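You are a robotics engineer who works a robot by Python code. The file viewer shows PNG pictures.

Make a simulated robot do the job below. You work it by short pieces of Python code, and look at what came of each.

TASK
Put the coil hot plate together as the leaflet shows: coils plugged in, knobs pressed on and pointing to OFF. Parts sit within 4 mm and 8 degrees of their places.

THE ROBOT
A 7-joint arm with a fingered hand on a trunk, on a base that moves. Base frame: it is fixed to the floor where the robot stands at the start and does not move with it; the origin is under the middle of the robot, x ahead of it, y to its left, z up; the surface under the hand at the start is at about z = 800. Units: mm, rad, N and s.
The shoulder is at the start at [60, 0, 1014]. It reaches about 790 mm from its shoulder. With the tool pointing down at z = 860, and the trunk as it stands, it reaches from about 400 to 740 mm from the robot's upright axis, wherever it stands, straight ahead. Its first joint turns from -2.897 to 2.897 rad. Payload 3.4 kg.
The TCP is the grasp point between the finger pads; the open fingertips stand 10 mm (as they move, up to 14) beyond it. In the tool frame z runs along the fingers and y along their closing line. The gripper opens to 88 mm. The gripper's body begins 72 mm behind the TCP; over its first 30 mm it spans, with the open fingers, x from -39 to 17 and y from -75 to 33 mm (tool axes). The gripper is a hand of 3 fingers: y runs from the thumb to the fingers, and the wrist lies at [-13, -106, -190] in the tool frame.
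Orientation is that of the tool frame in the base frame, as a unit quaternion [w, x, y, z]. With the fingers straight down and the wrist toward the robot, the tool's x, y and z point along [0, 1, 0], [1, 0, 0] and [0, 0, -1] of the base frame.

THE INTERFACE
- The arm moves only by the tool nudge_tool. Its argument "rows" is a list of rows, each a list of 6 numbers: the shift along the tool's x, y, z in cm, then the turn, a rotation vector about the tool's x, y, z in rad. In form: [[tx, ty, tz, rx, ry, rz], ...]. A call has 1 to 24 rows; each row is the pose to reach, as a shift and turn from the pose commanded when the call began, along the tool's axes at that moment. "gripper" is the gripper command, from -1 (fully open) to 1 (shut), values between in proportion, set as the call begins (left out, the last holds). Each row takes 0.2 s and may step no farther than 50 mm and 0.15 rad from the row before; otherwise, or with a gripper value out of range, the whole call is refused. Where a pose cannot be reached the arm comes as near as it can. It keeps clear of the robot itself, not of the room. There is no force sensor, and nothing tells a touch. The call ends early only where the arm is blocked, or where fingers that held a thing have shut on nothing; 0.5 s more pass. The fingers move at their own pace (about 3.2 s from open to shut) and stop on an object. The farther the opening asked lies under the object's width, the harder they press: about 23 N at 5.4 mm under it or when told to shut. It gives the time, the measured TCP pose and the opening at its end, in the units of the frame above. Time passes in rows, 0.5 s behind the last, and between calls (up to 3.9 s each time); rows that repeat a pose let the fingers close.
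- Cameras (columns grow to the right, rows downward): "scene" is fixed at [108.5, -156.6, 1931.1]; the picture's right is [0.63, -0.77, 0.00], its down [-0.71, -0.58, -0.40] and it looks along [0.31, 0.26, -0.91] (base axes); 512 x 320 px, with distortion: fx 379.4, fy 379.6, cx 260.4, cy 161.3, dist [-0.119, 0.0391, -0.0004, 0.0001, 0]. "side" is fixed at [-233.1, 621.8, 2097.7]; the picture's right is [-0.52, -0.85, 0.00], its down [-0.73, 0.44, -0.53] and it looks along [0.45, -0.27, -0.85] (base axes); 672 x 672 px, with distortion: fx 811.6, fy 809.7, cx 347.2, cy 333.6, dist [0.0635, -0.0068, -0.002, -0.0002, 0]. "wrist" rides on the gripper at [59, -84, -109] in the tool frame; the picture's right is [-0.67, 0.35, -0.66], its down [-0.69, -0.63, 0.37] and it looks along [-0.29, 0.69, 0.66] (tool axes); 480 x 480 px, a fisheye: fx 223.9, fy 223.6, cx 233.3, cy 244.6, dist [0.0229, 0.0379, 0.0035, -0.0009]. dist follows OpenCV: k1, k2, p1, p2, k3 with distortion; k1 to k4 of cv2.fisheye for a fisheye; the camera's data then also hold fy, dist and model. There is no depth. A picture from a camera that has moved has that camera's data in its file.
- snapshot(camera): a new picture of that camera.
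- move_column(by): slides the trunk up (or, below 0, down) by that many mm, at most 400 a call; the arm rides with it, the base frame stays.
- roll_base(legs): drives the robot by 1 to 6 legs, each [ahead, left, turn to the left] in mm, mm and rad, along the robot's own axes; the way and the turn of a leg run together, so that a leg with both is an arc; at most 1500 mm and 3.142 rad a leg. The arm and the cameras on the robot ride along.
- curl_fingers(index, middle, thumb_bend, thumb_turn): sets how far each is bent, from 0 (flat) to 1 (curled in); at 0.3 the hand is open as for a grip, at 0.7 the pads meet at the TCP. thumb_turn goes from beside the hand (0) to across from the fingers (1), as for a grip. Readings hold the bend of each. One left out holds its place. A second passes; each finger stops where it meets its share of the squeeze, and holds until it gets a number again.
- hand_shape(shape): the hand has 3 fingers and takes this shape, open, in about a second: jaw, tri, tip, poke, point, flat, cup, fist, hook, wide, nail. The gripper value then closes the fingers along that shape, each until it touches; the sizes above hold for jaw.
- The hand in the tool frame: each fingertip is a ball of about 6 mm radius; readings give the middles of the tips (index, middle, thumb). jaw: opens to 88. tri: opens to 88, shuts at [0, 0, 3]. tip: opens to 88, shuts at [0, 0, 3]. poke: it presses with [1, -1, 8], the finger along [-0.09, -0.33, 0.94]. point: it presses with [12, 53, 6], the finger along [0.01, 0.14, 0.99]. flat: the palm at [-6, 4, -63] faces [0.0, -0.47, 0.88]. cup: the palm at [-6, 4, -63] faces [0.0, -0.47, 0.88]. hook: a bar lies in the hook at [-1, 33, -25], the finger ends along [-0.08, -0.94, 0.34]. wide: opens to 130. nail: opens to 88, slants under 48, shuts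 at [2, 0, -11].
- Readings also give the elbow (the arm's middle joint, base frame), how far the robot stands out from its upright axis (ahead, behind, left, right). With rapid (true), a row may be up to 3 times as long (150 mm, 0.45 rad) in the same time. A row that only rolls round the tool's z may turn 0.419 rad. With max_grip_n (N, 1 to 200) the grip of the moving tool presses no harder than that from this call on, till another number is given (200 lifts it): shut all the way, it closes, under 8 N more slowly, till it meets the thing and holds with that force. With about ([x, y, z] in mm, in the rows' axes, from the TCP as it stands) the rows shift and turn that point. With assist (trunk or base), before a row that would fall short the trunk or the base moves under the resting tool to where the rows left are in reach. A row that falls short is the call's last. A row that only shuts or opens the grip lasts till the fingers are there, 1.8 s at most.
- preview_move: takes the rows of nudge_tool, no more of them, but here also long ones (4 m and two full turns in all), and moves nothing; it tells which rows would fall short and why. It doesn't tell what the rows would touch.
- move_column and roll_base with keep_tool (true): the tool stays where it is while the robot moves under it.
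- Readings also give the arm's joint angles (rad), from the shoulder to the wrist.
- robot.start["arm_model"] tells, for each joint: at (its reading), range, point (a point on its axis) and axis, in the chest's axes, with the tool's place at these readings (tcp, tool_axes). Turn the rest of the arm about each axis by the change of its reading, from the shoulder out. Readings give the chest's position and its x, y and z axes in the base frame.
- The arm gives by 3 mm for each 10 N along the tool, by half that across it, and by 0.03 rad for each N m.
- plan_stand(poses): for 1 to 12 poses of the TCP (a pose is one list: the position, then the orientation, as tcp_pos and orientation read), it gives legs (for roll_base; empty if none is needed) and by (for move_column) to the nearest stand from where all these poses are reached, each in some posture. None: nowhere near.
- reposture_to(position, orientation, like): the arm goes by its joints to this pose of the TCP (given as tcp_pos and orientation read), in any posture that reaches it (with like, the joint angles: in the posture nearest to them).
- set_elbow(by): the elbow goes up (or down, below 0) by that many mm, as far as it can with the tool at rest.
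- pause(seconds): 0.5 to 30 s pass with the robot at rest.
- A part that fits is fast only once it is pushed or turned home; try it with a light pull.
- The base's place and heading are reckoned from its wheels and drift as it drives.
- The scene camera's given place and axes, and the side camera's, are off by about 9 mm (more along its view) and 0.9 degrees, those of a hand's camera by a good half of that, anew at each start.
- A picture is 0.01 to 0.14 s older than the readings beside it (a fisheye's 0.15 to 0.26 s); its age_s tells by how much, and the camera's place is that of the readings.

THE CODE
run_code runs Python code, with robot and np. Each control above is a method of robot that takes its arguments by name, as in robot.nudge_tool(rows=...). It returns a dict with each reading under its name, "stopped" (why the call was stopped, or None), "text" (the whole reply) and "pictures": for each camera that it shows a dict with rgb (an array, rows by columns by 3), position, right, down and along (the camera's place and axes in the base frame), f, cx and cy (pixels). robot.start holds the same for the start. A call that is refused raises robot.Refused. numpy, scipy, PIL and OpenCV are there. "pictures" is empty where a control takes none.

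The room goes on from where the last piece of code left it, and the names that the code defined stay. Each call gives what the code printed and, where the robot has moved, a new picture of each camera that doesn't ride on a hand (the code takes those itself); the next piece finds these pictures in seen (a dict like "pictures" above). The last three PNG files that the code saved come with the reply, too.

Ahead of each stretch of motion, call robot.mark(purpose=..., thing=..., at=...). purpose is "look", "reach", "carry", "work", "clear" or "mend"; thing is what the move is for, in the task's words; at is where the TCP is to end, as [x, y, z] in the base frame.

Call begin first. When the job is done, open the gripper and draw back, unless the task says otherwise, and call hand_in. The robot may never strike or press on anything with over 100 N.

Request:
begin()

```text
The code runs in /workdir/runs/start0.
time_s: 0.0
tcp_pos: [416.4, -124.6, 1072.9]
orientation: [0.0, 0.707, 0.707, 0.0]
grip_width: 87.5
shape: jaw
bend: [0.3, 0.3, 0.3, 0.97]
fingertips: [[4.8, 48.6, 1.3], [-8.6, 50.0, 3.0], [0.0, -50.1, 0.8]]
joint angles: [-0.051, -0.264, -0.464, 1.953, 0.188, 0.84, -0.52]
elbow: [20.6, -15.3, 1274.2]
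trunk travel left (down, up): [-487.0, 103.0]
robot x, y, heading: [0.5, 3.3, -0.0]
stands out: [480.0, 245.0, 238.0, 236.0]
chest position: [-0.6, 1.1, 1014.4]
chest axes: [[1.0, 0.0, 0.0006], [0.0, 1.0, -0.0004], [-0.0006, 0.0004, 1.0]]
at 0 s; pictures: scene, side
```

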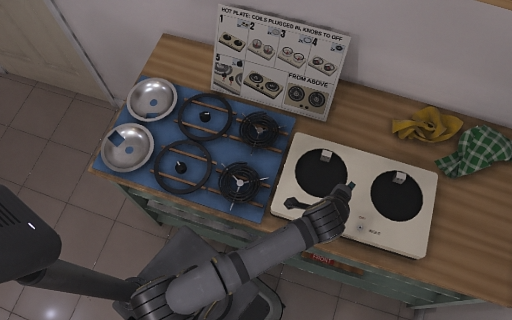

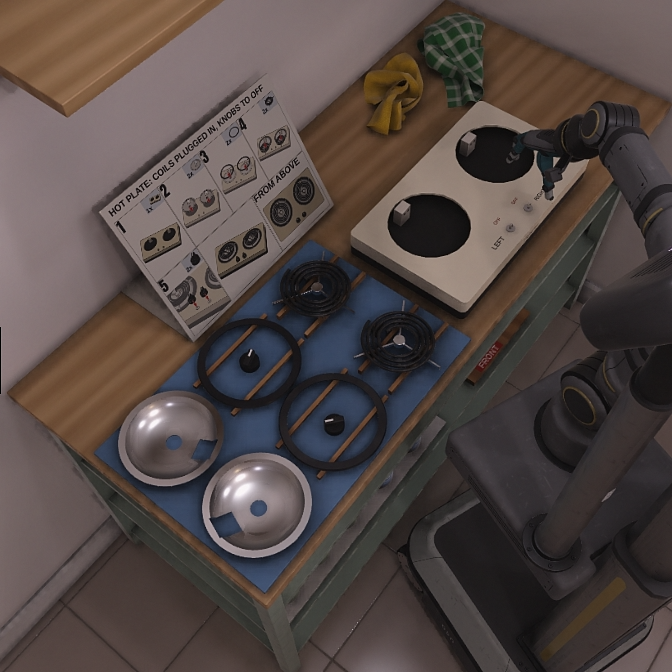

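```python
import cv2, os
from PIL import Image
print(robot.start.keys())
print(robot.start['arm_model'])
print(robot.start['text'])
S={}
for c in ['scene','side','wrist']:
    r=robot.snapshot(camera=c)
    S[c]=r['pictures'][c]
    print({k:v for k,v in S[c].items() if k!='rgb'})
def crop(img,box,s,name):
    im=Image.fromarray(img).crop(box)
    im=im.resize((int(im.width*s),int(im.height*s)),Image.LANCZOS); im.save(name)
crop(S['scene']['rgb'],(200,0,360,130),7,'a.png')
crop(S['side']['rgb'],(90,65,345,345),4,'b.png')
crop(S['wrist']['rgb'],(0,0,480,480),2,'c.png')
```

```text
dict_keys(['stopped', 'text', 'time_s', 'tcp_pos', 'orientation', 'grip_width', 'shape', 'bend', 'fingertips', 'joint angles', 'elbow', 'trunk travel left (down, up)', 'robot x, y, heading', 'stands out', 'chest position', 'chest axes', 'pictures', 'arm_model'])
{'at': [-0.05096, -0.2632, -0.46461, 1.9539, 0.1885, 0.83881, -0.51941], 'range': [[-2.86234, 2.86234], [-1.46608, 2.05949], [-2.56563, 2.56563], [0.03491, 2.56563], [-2.86234, 2.86234], [-2.00713, 2.00713], [-3.00197, 3.00197]], 'point': [[60.5, -0.3, -153.2], [60.6, -0.4, 0.3], [40.4, -1.4, 75.8], [23.5, -17.7, 259.7], [117.8, -60.0, 278.9], [311.6, -138.0, 248.0], [353.7, -138.0, 192.1]], 'axis': [[-0.0006, 0.0004, -1.0], [-0.051, 0.9987, 0.0004], [-0.2592, -0.0136, 0.9657], [0.3866, 0.9149, 0.1167], [0.9178, -0.3692, -0.1459], [0.3967, 0.868, 0.2987], [0.6013, 0.0002, -0.799]], 'slides': [False, False, False, False, False, False, False], 'tcp': [417.4, -125.3, 58.2], 'tool_axes': [[0.0, 1.0, 0.0002], [1.0, 0.0, -0.0006], [-0.0006, 0.0002, -1.0]]}
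time_s: 0.0
tcp_pos: [416.4, -124.6, 1072.9]
orientation: [0.0, 0.707, 0.707, 0.0]
grip_width: 87.5
shape: jaw
bend: [0.3, 0.3, 0.3, 0.97]
fingertips: [[4.8, 48.6, 1.3], [-8.6, 50.0, 3.0], [0.0, -50.1, 0.8]]
joint angles: [-0.051, -0.264, -0.464, 1.953, 0.188, 0.84, -0.52]
elbow: [20.6, -15.3, 1274.2]
trunk travel left (down, up): [-487.0, 103.0]
robot x, y, heading: [0.5, 3.3, -0.0]
stands out: [480.0, 245.0, 238.0, 236.0]
chest position: [-0.6, 1.1, 1014.4]
chest axes: [[1.0, 0.0, 0.0006], [0.0, 1.0, -0.0004], [-0.0006, 0.0004, 1.0]]
{'position': array([ 108.5, -156.6, 1931.1]), 'right': array([ 0.6334, -0.7738,  0.    ]), 'down': array([-0.7076, -0.5792, -0.4047]), 'along': array([ 0.3132,  0.2564, -0.9144]), 'f': 379.4, 'cx': 260.4, 'cy': 161.3, 'fy': 379.6, 'dist': array([-1.19e-01,  3.91e-02, -4.00e-04,  1.00e-04,  0.00e+00]), 'model': 'radial', 'age_s': 0.043}
{'position': array([-233.1,  621.8, 2097.7]), 'right': array([-0.5206, -0.8538,  0.    ]), 'down': array([-0.7266,  0.4431, -0.5251]), 'along': array([ 0.4483, -0.2733, -0.8511]), 'f': 811.6, 'cx': 347.2, 'cy': 333.6, 'fy': 809.7, 'dist': array([ 0.0635, -0.0068, -0.002 , -0.0002,  0.    ]), 'model': 'radial', 'age_s': 0.041}
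{'position': array([ 331.4,  -65.8, 1181.1]), 'right': array([ 0.3467, -0.6703,  0.6561]), 'down': array([-0.6295, -0.6849, -0.3671]), 'along': array([ 0.6955, -0.2858, -0.6594]), 'f': 223.9, 'cx': 233.3, 'cy': 244.6, 'fy': 223.6, 'dist': array([ 0.0229,  0.0379,  0.0035, -0.0009]), 'model': 'fisheye', 'age_s': 0.201}
at 0 s; pictures: a.png, b.png, c.png
```

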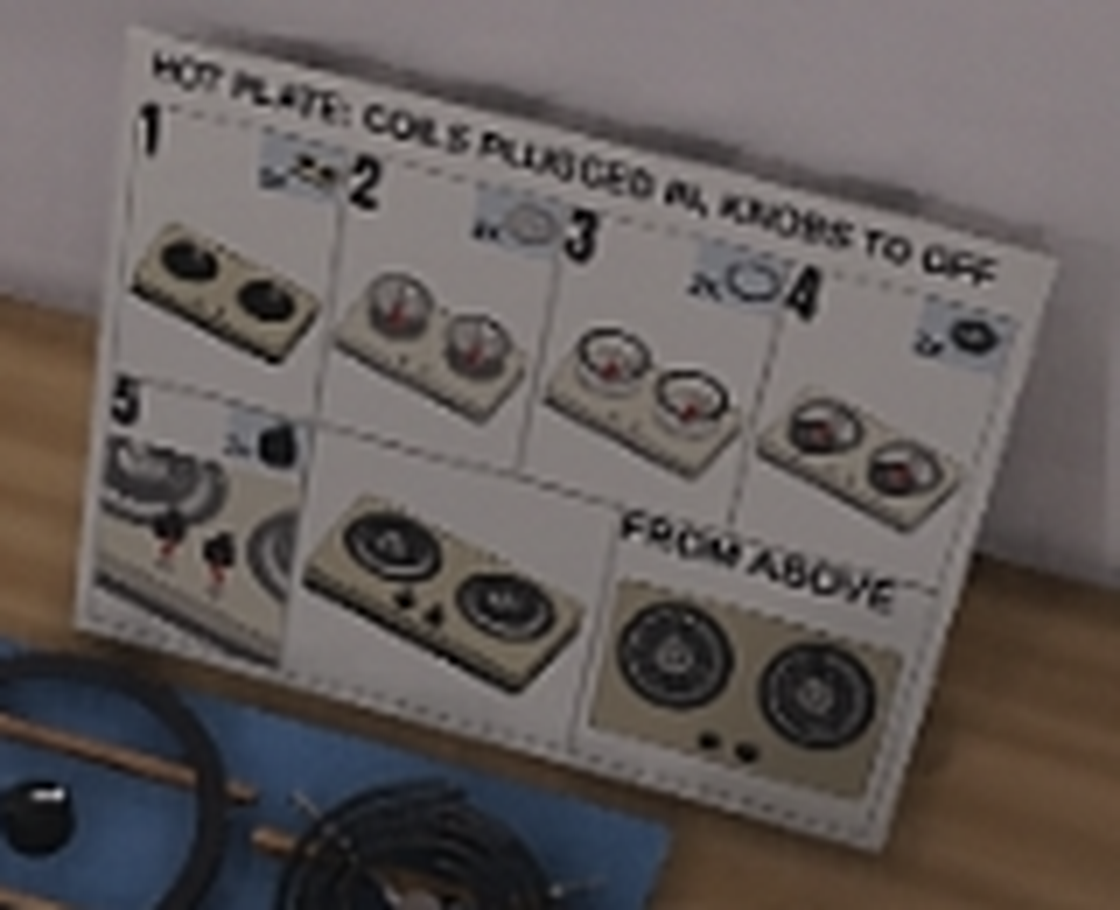

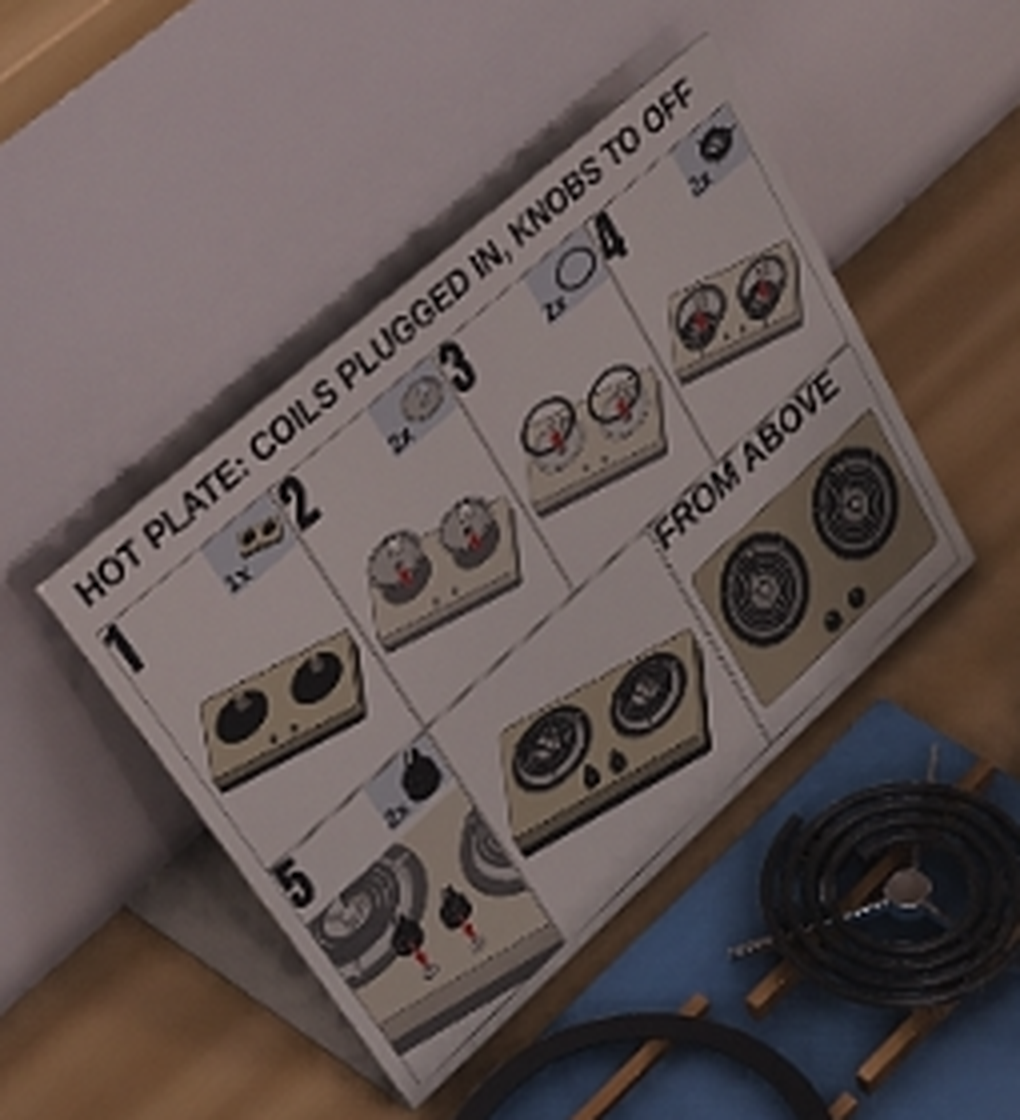

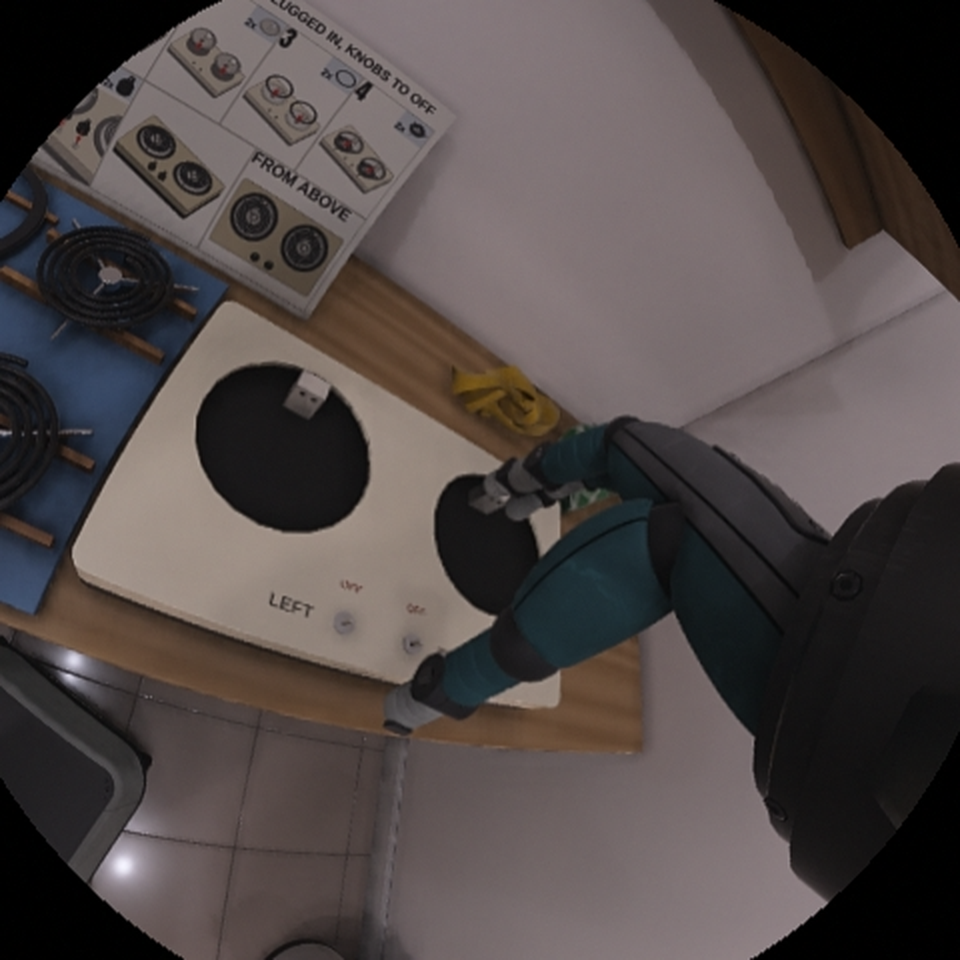

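```python
from scipy.spatial.transform import Rotation as Rot, Slerp
from scipy.optimize import least_squares
np.set_printoptions(precision=2,suppress=True,linewidth=160)
def camR(c):
    M=np.array([c['right'],c['down'],c['along']],float)
    u,s,vt=np.linalg.svd(M); return u@vt
def proj(c,P):
    P=np.asarray(P,float); sh=P.shape[:-1]
    X=(P.reshape(-1,3)-c['position'])@camR(c).T
    d=c['dist']
    if c['model']=='fisheye':
        r=np.hypot(X[:,0],X[:,1]); th=np.arctan2(r,X[:,2])
        td=th*(1+d[0]*th**2+d[1]*th**4+d[2]*th**6+d[3]*th**8)
        x=X[:,0]/np.maximum(r,1e-9)*td; y=X[:,1]/np.maximum(r,1e-9)*td
    else:
        a=X[:,0]/X[:,2]; b=X[:,1]/X[:,2]; r2=a*a+b*b
        k=1+d[0]*r2+d[1]*r2**2+d[4]*r2**3
        x=a*k+2*d[2]*a*b+d[3]*(r2+2*a*a); y=b*k+d[2]*(r2+2*b*b)+2*d[3]*a*b
    return np.stack([c['f']*x+c['cx'],c['fy']*y+c['cy']],-1).reshape(sh+(2,))
def ray(c,uv):
    uv=np.asarray(uv,float); sh=uv.shape[:-1]; uv=uv.reshape(-1,2)
    x=(uv[:,0]-c['cx'])/c['f']; y=(uv[:,1]-c['cy'])/c['fy']; d=c['dist']
    if c['model']=='fisheye':
        td=np.hypot(x,y); th=td.copy()
        for i in range(20):
            th-= (th*(1+d[0]*th**2+d[1]*th**4+d[2]*th**6+d[3]*th**8)-td)/(1+3*d[0]*th**2+5*d[1]*th**4+7*d[2]*th**6+9*d[3]*th**8)
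        X=np.stack([np.sin(th)*x/np.maximum(td,1e-9),np.sin(th)*y/np.maximum(td,1e-9),np.cos(th)],-1)
    else:
        a=x.copy();b=y.copy()
        for i in range(30):
            r2=a*a+b*b;k=1+d[0]*r2+d[1]*r2**2+d[4]*r2**3
            a,b=(x-2*d[2]*a*b-d[3]*(r2+2*a*a))/k,(y-d[2]*(r2+2*b*b)-2*d[3]*a*b)/k
        X=np.stack([a,b,np.ones_like(a)],-1); X/=np.linalg.norm(X,axis=1)[:,None]
    return (X@camR(c)).reshape(sh+(3,))
def onz(c,uv,z):
    r=ray(c,uv); t=(z-c['position'][2])/r[...,2]
    return c['position']+r*t[...,None]
def tri(obs):
    A=np.zeros((3,3));b=np.zeros(3)
    for c,uv in obs:
        r=ray(c,uv); M=np.eye(3)-np.outer(r,r); A+=M; b+=M@c['position']
    p=np.linalg.solve(A,b)
    return p,[np.round(proj(c,p)-uv,1) for c,uv in obs]
def bright(im,g=0.7):
    return (255*(im/255.)**g).astype(np.uint8)
def top(c,z,x0,x1,y0,y1,s=2,name=None,grid=50,g=0.7):
    # picture: up = +x, left = +y
    xs=x1-np.arange(int((x1-x0)*s))/s; ys=y1-np.arange(int((y1-y0)*s))/s
    X,Y=np.meshgrid(xs,ys,indexing='ij'); P=np.stack([X,Y,np.full_like(X,z)],-1)
    uv=proj(c,P).astype(np.float32)
    im=bright(cv2.remap(c['rgb'],uv[...,0],uv[...,1],cv2.INTER_CUBIC),g).copy()
    if grid:
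        for x in np.arange(np.ceil(x0/grid)*grid,x1,grid):
            cv2.putText(im,str(int(x)),(0,int((x1-x)*s)+4),0,0.45,(255,255,0),1)
            for y in np.arange(np.ceil(y0/grid)*grid,y1,grid):
                cv2.drawMarker(im,(int(round((y1-y)*s)),int(round((x1-x)*s))),(0,255,0),cv2.MARKER_CROSS,5,1)
        for y in np.arange(np.ceil(y0/grid)*grid,y1,grid):
            cv2.putText(im,str(int(y)),(int((y1-y)*s)-14,12),0,0.45,(255,255,0),1)
    if name: Image.fromarray(im).save(name)
    return im
def zoom(c,box,s,name=None,g=0.7,tick=10,pts=None,curves=None):
    x0,y0,x1,y1=box
    U,V=np.meshgrid(x0+np.arange(int((x1-x0)*s))/s,y0+np.arange(int((y1-y0)*s))/s)
    im=bright(cv2.remap(c['rgb'],U.astype(np.float32),V.astype(np.float32),cv2.INTER_CUBIC),g).copy()
    if tick:
        for u in range(int(np.ceil(x0/tick)*tick),int(x1),tick):
            cv2.putText(im,str(u),(int((u-x0)*s)-12,12),0,0.4,(255,255,0),1)
            for v in range(int(np.ceil(y0/tick)*tick),int(y1),tick):
                cv2.circle(im,(int((u-x0)*s),int((v-y0)*s)),1,(0,255,0),-1)
        for v in range(int(np.ceil(y0/tick)*tick),int(y1),tick):
            cv2.putText(im,str(v),(0,int((v-y0)*s)+4),0,0.4,(255,255,0),1)
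    if pts is not None:
        for p in proj(c,np.array(pts)):
            cv2.drawMarker(im,(int(round((p[0]-x0)*s)),int(round((p[1]-y0)*s))),(255,0,0),cv2.MARKER_CROSS,9,1)
    if curves is not None:
        for cu in curves:
            for p in proj(c,np.array(cu)):
                cv2.circle(im,(int(round((p[0]-x0)*s)),int(round((p[1]-y0)*s))),1,(255,0,0),-1)
    if name: Image.fromarray(im).save(name)
    return im
top(S['side'],800,250,850,-400,750,1.3,'a.png')
top(S['scene'],800,250,850,-400,750,1.3,'b.png')
top(S['wrist'],800,250,850,-400,750,1.3,'c.png');
```

```text
at 0 s; pictures: a.png, b.png, c.png
```

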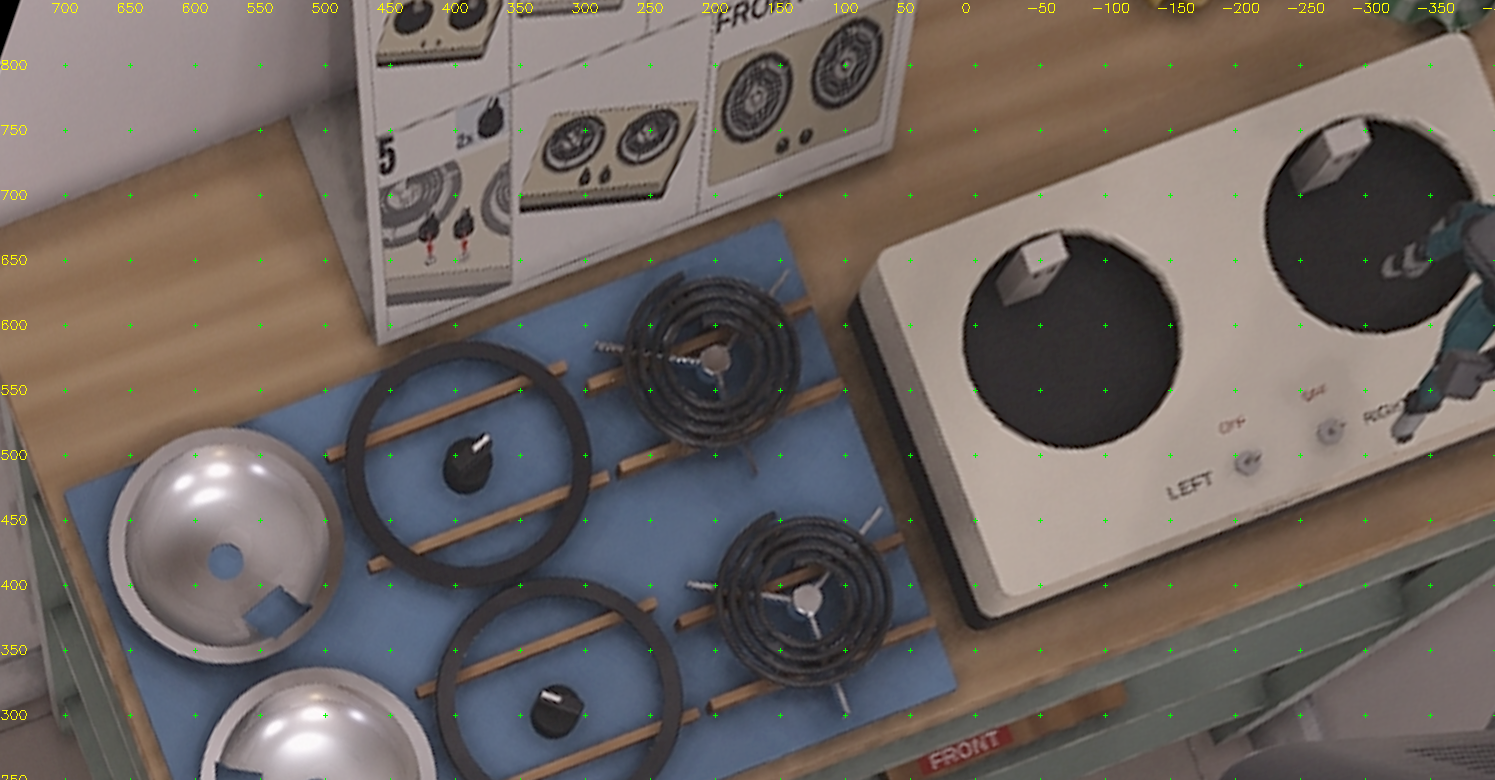

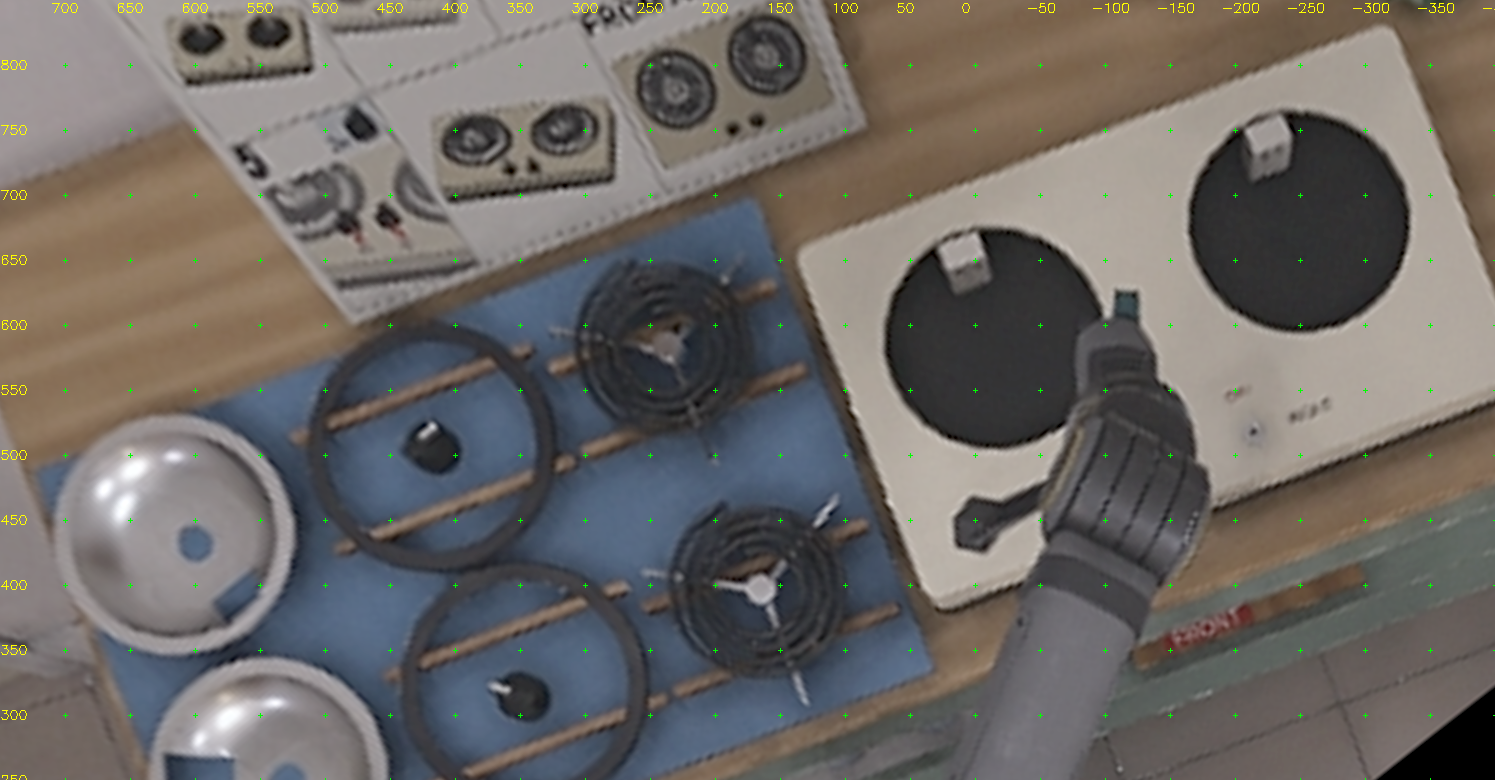

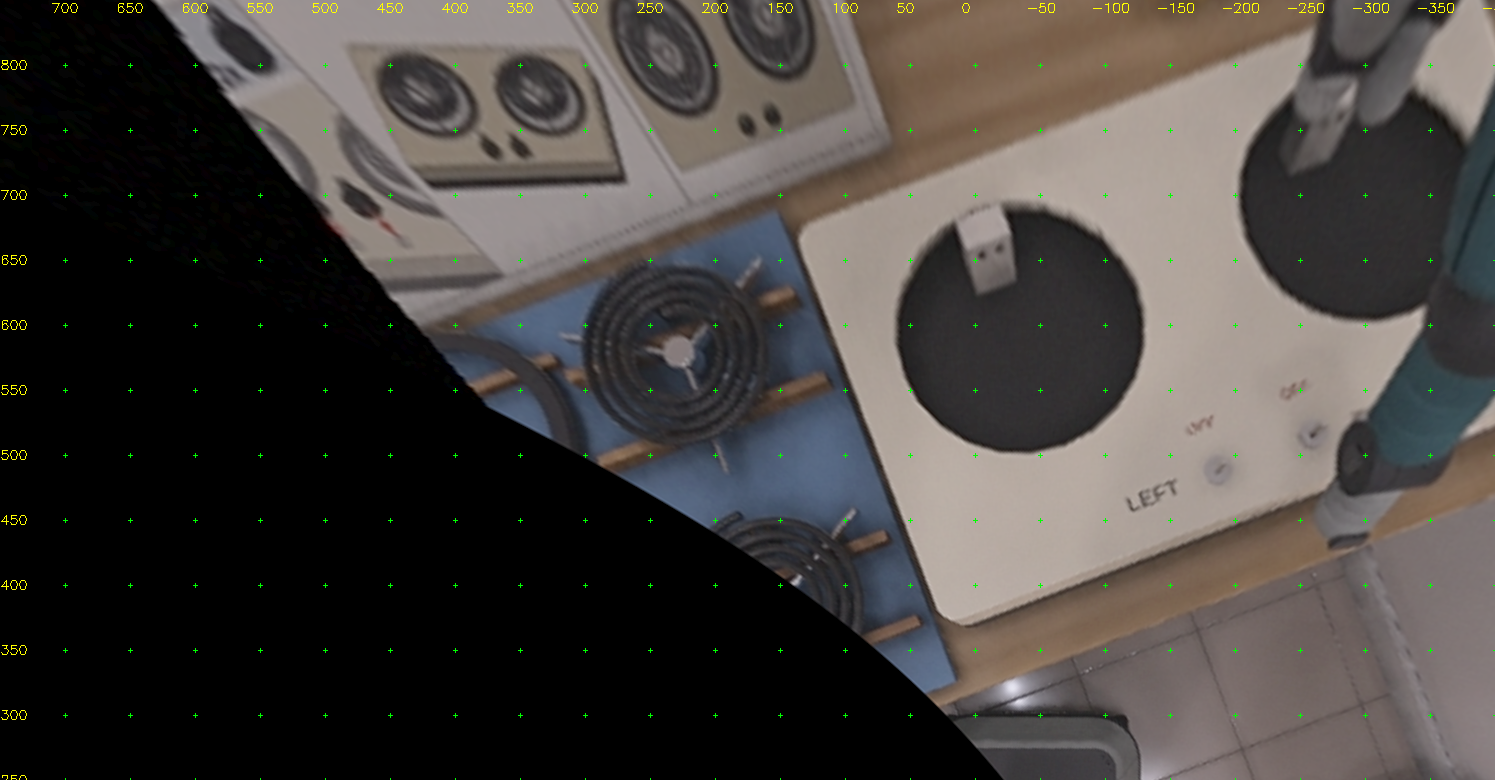

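```python
import time
def snap(cam,n=1):
    ps=[robot.snapshot(camera=cam) for i in range(n)]
    c=dict(ps[-1]['pictures'][cam]); c['rgb']=np.mean([p['pictures'][cam]['rgb'] for p in ps],0).round().astype(np.uint8)
    c['_r']={k:v for k,v in ps[-1].items() if k!='pictures'}
    return c
t=time.time()
a=snap('side'); b=snap('side'); print(np.std(a['rgb'].astype(float)-b['rgb']), a['_r'], time.time()-t)
zoom(S['side'],(260,240,460,400),6,'a.png',g=0.55,tick=20)
zoom(S['side'],(100,370,330,580),5,'b.png',g=0.8,tick=20)
zoom(S['wrist'],(0,90,210,300),5,'c.png',g=0.6,tick=20);
```

```text
1.083386522929015 {'stopped': None, 'text': 'taken', 'taken': ''} 2.2302494049072266
at 0 s; pictures: a.png, b.png, c.png
```

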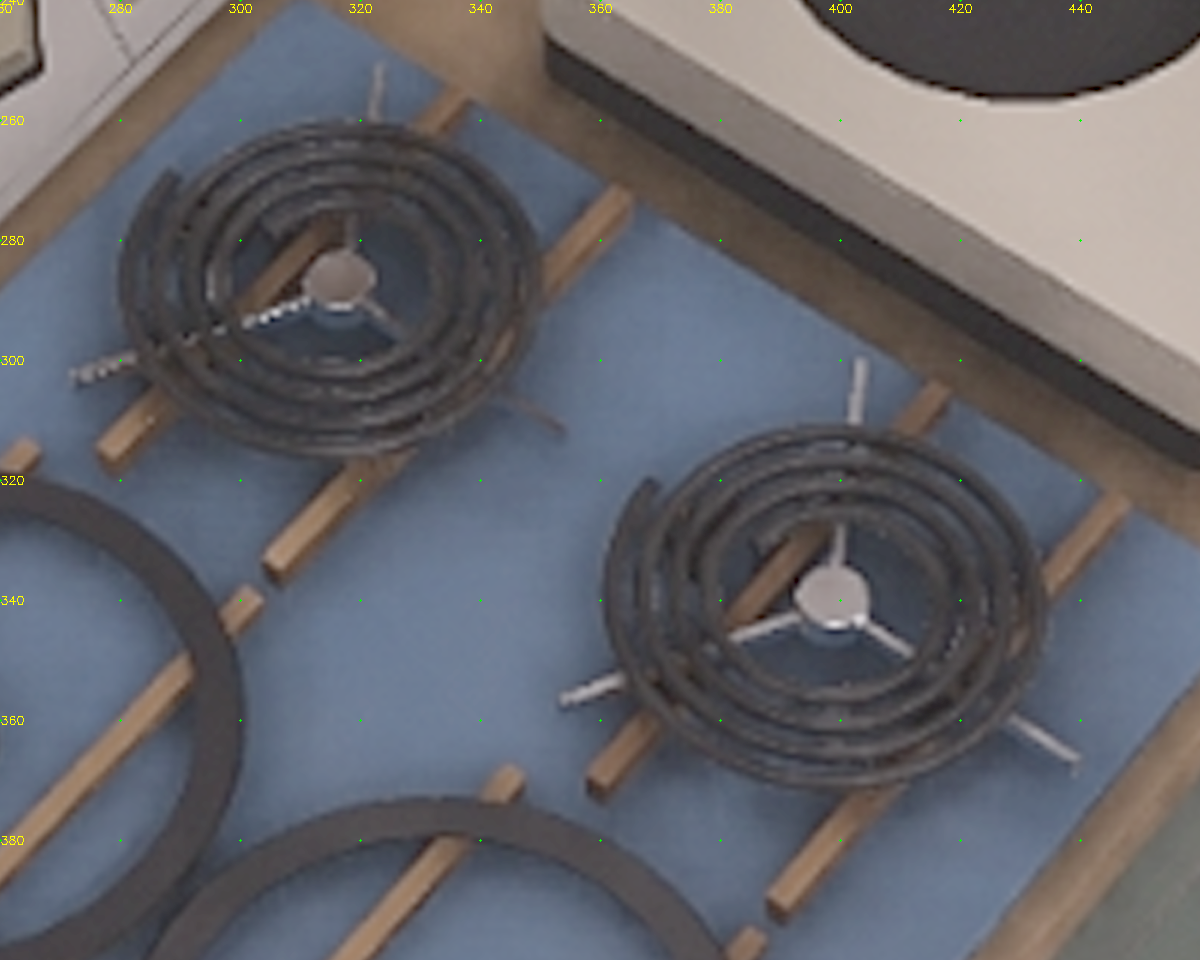

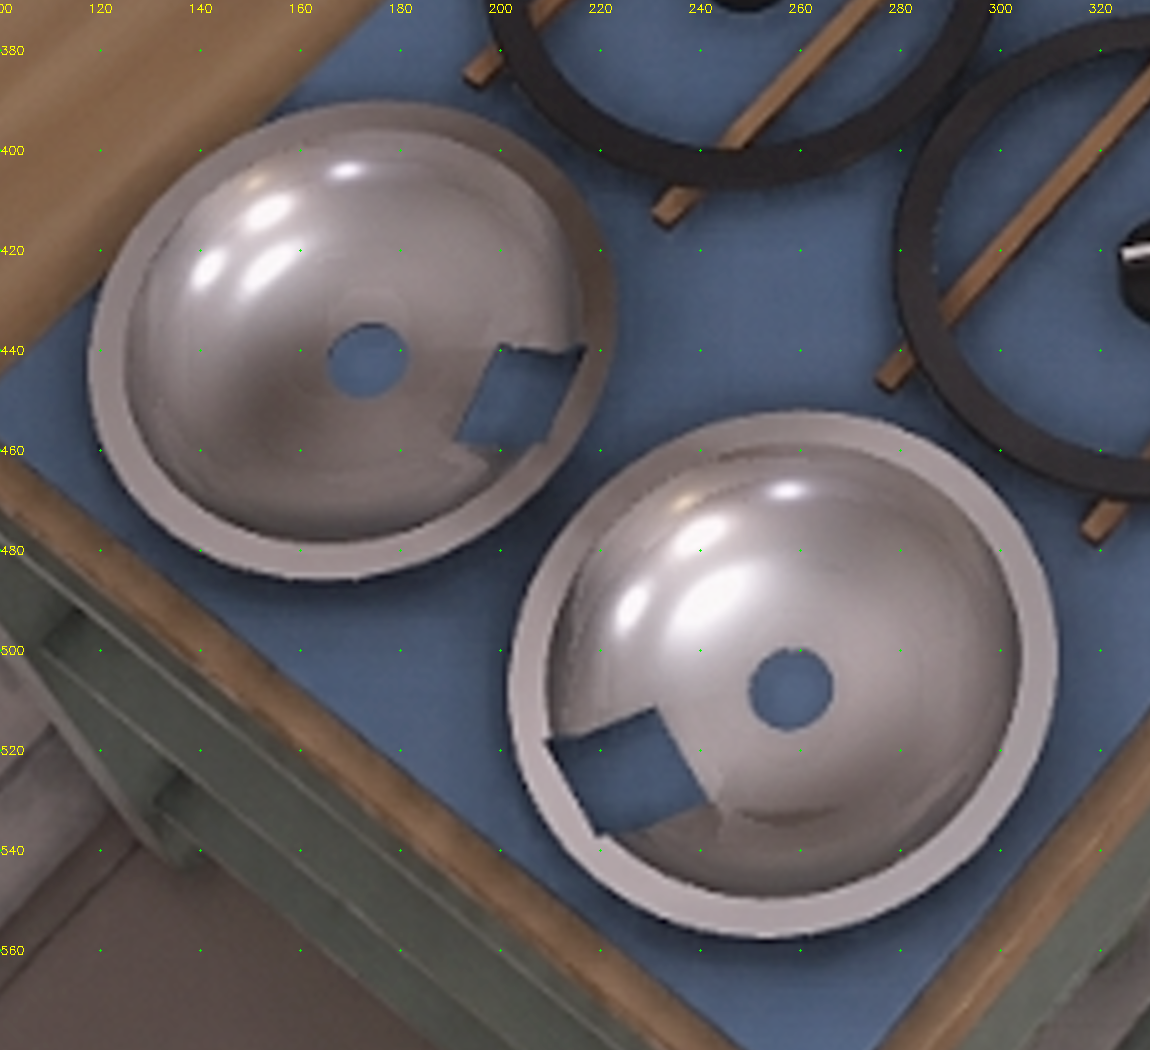

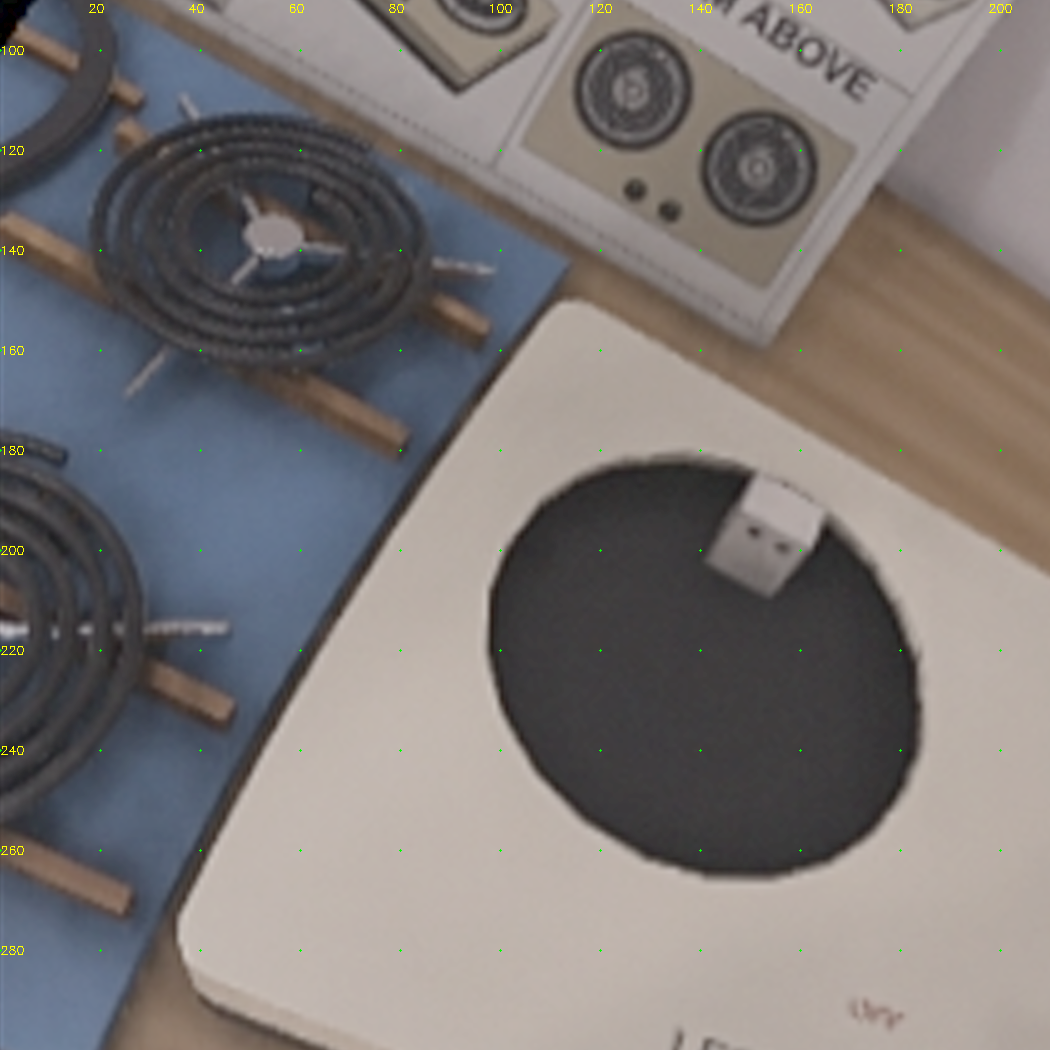

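```python
S['side']=snap('side',6);S['wrist']=snap('wrist',6);S['scene']=snap('scene',6)
zoom(S['wrist'],(80,0,230,110),9,'a.png',g=0.7,tick=0)
zoom(S['side'],(170,80,310,230),8,'b.png',g=0.7,tick=0)
zoom(S['side'],(380,110,580,270),6,'c.png',g=0.8,tick=20);
```

```text
at 0 s; pictures: a.png, b.png, c.png
```

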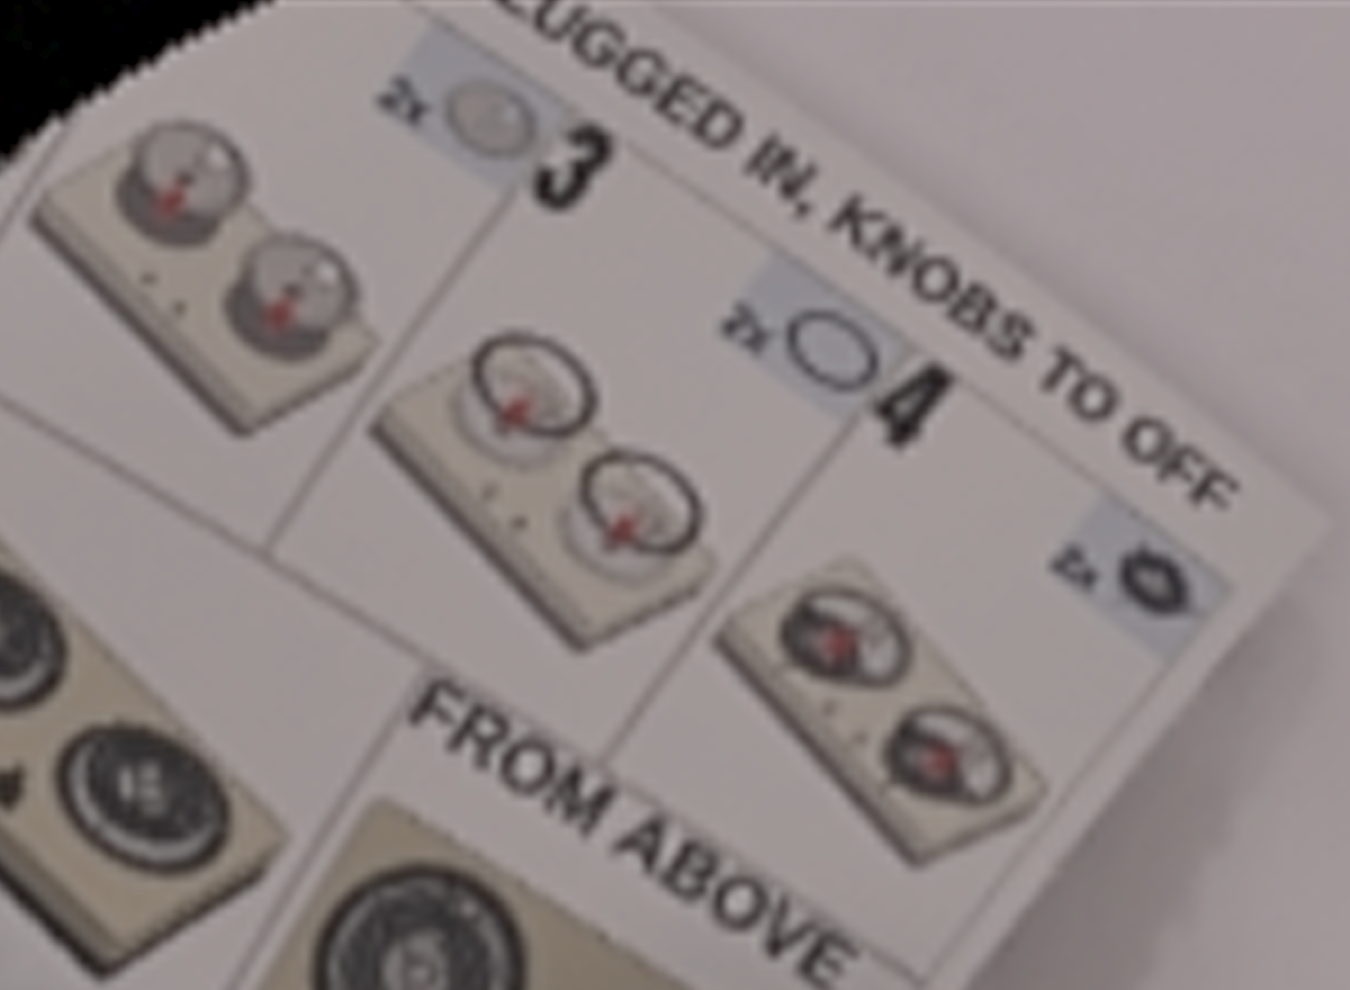

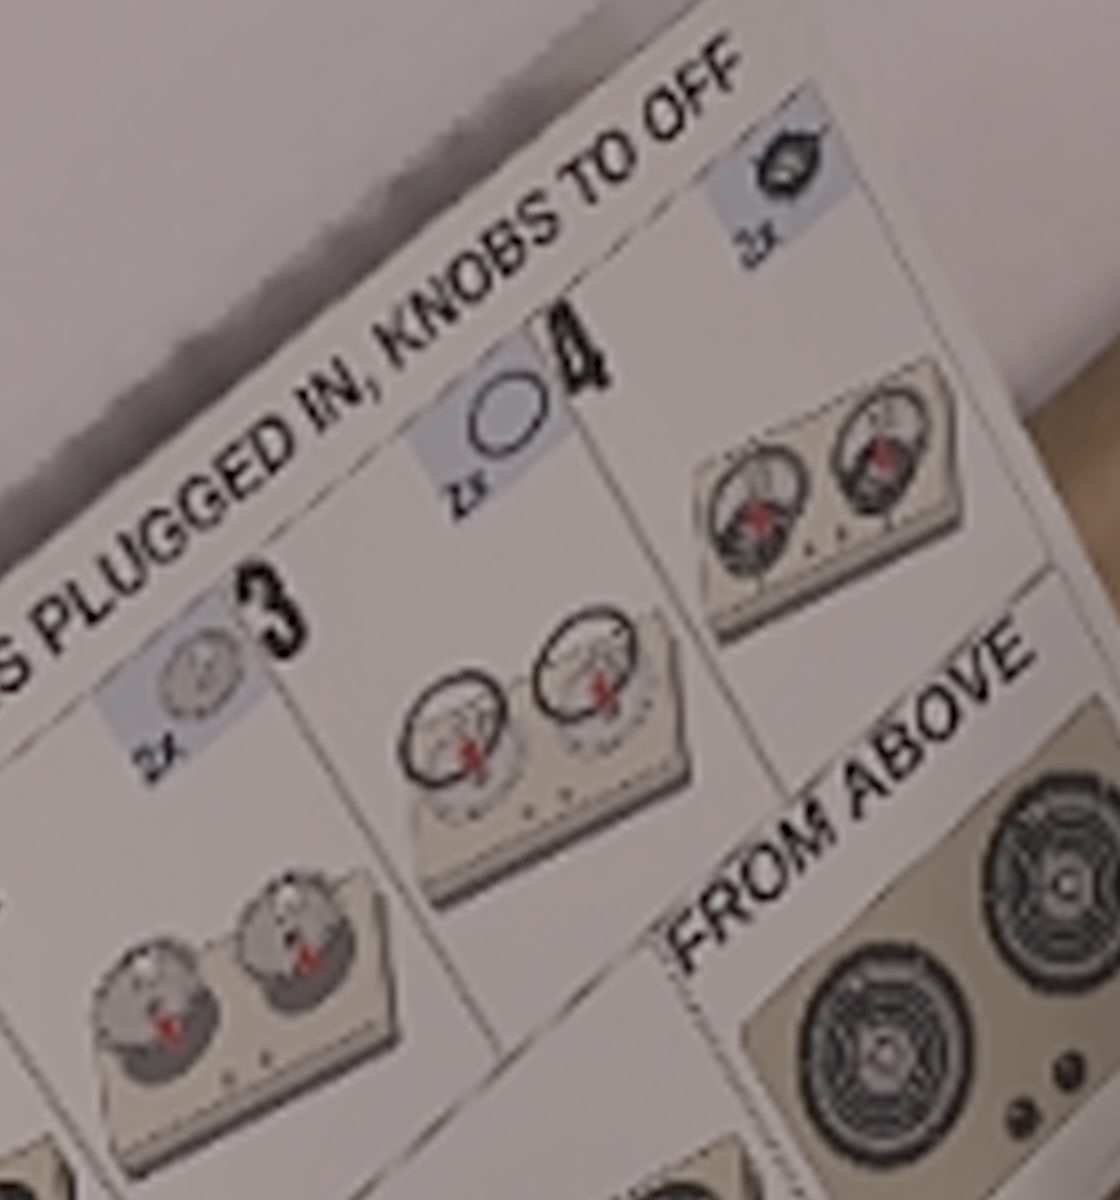

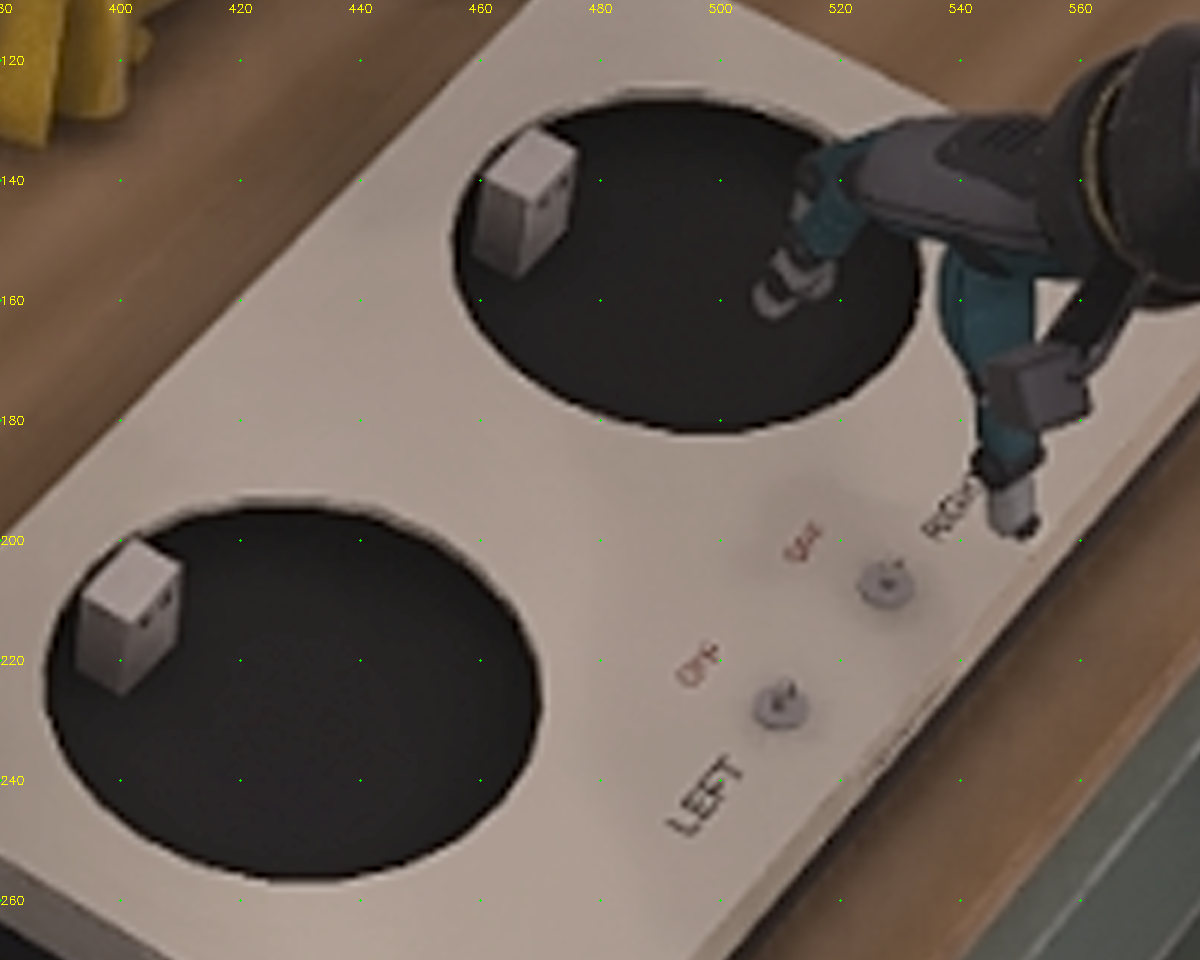

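```python
zoom(S['scene'],(80,60,310,235),6,'a.png',g=0.7,tick=10)
zoom(S['scene'],(260,100,450,270),6,'b.png',g=0.8,tick=10)
zoom(S['wrist'],(0,200,330,390),4.5,'c.png',g=0.8,tick=10);
```

```text
at 0 s; pictures: a.png, b.png, c.png
```

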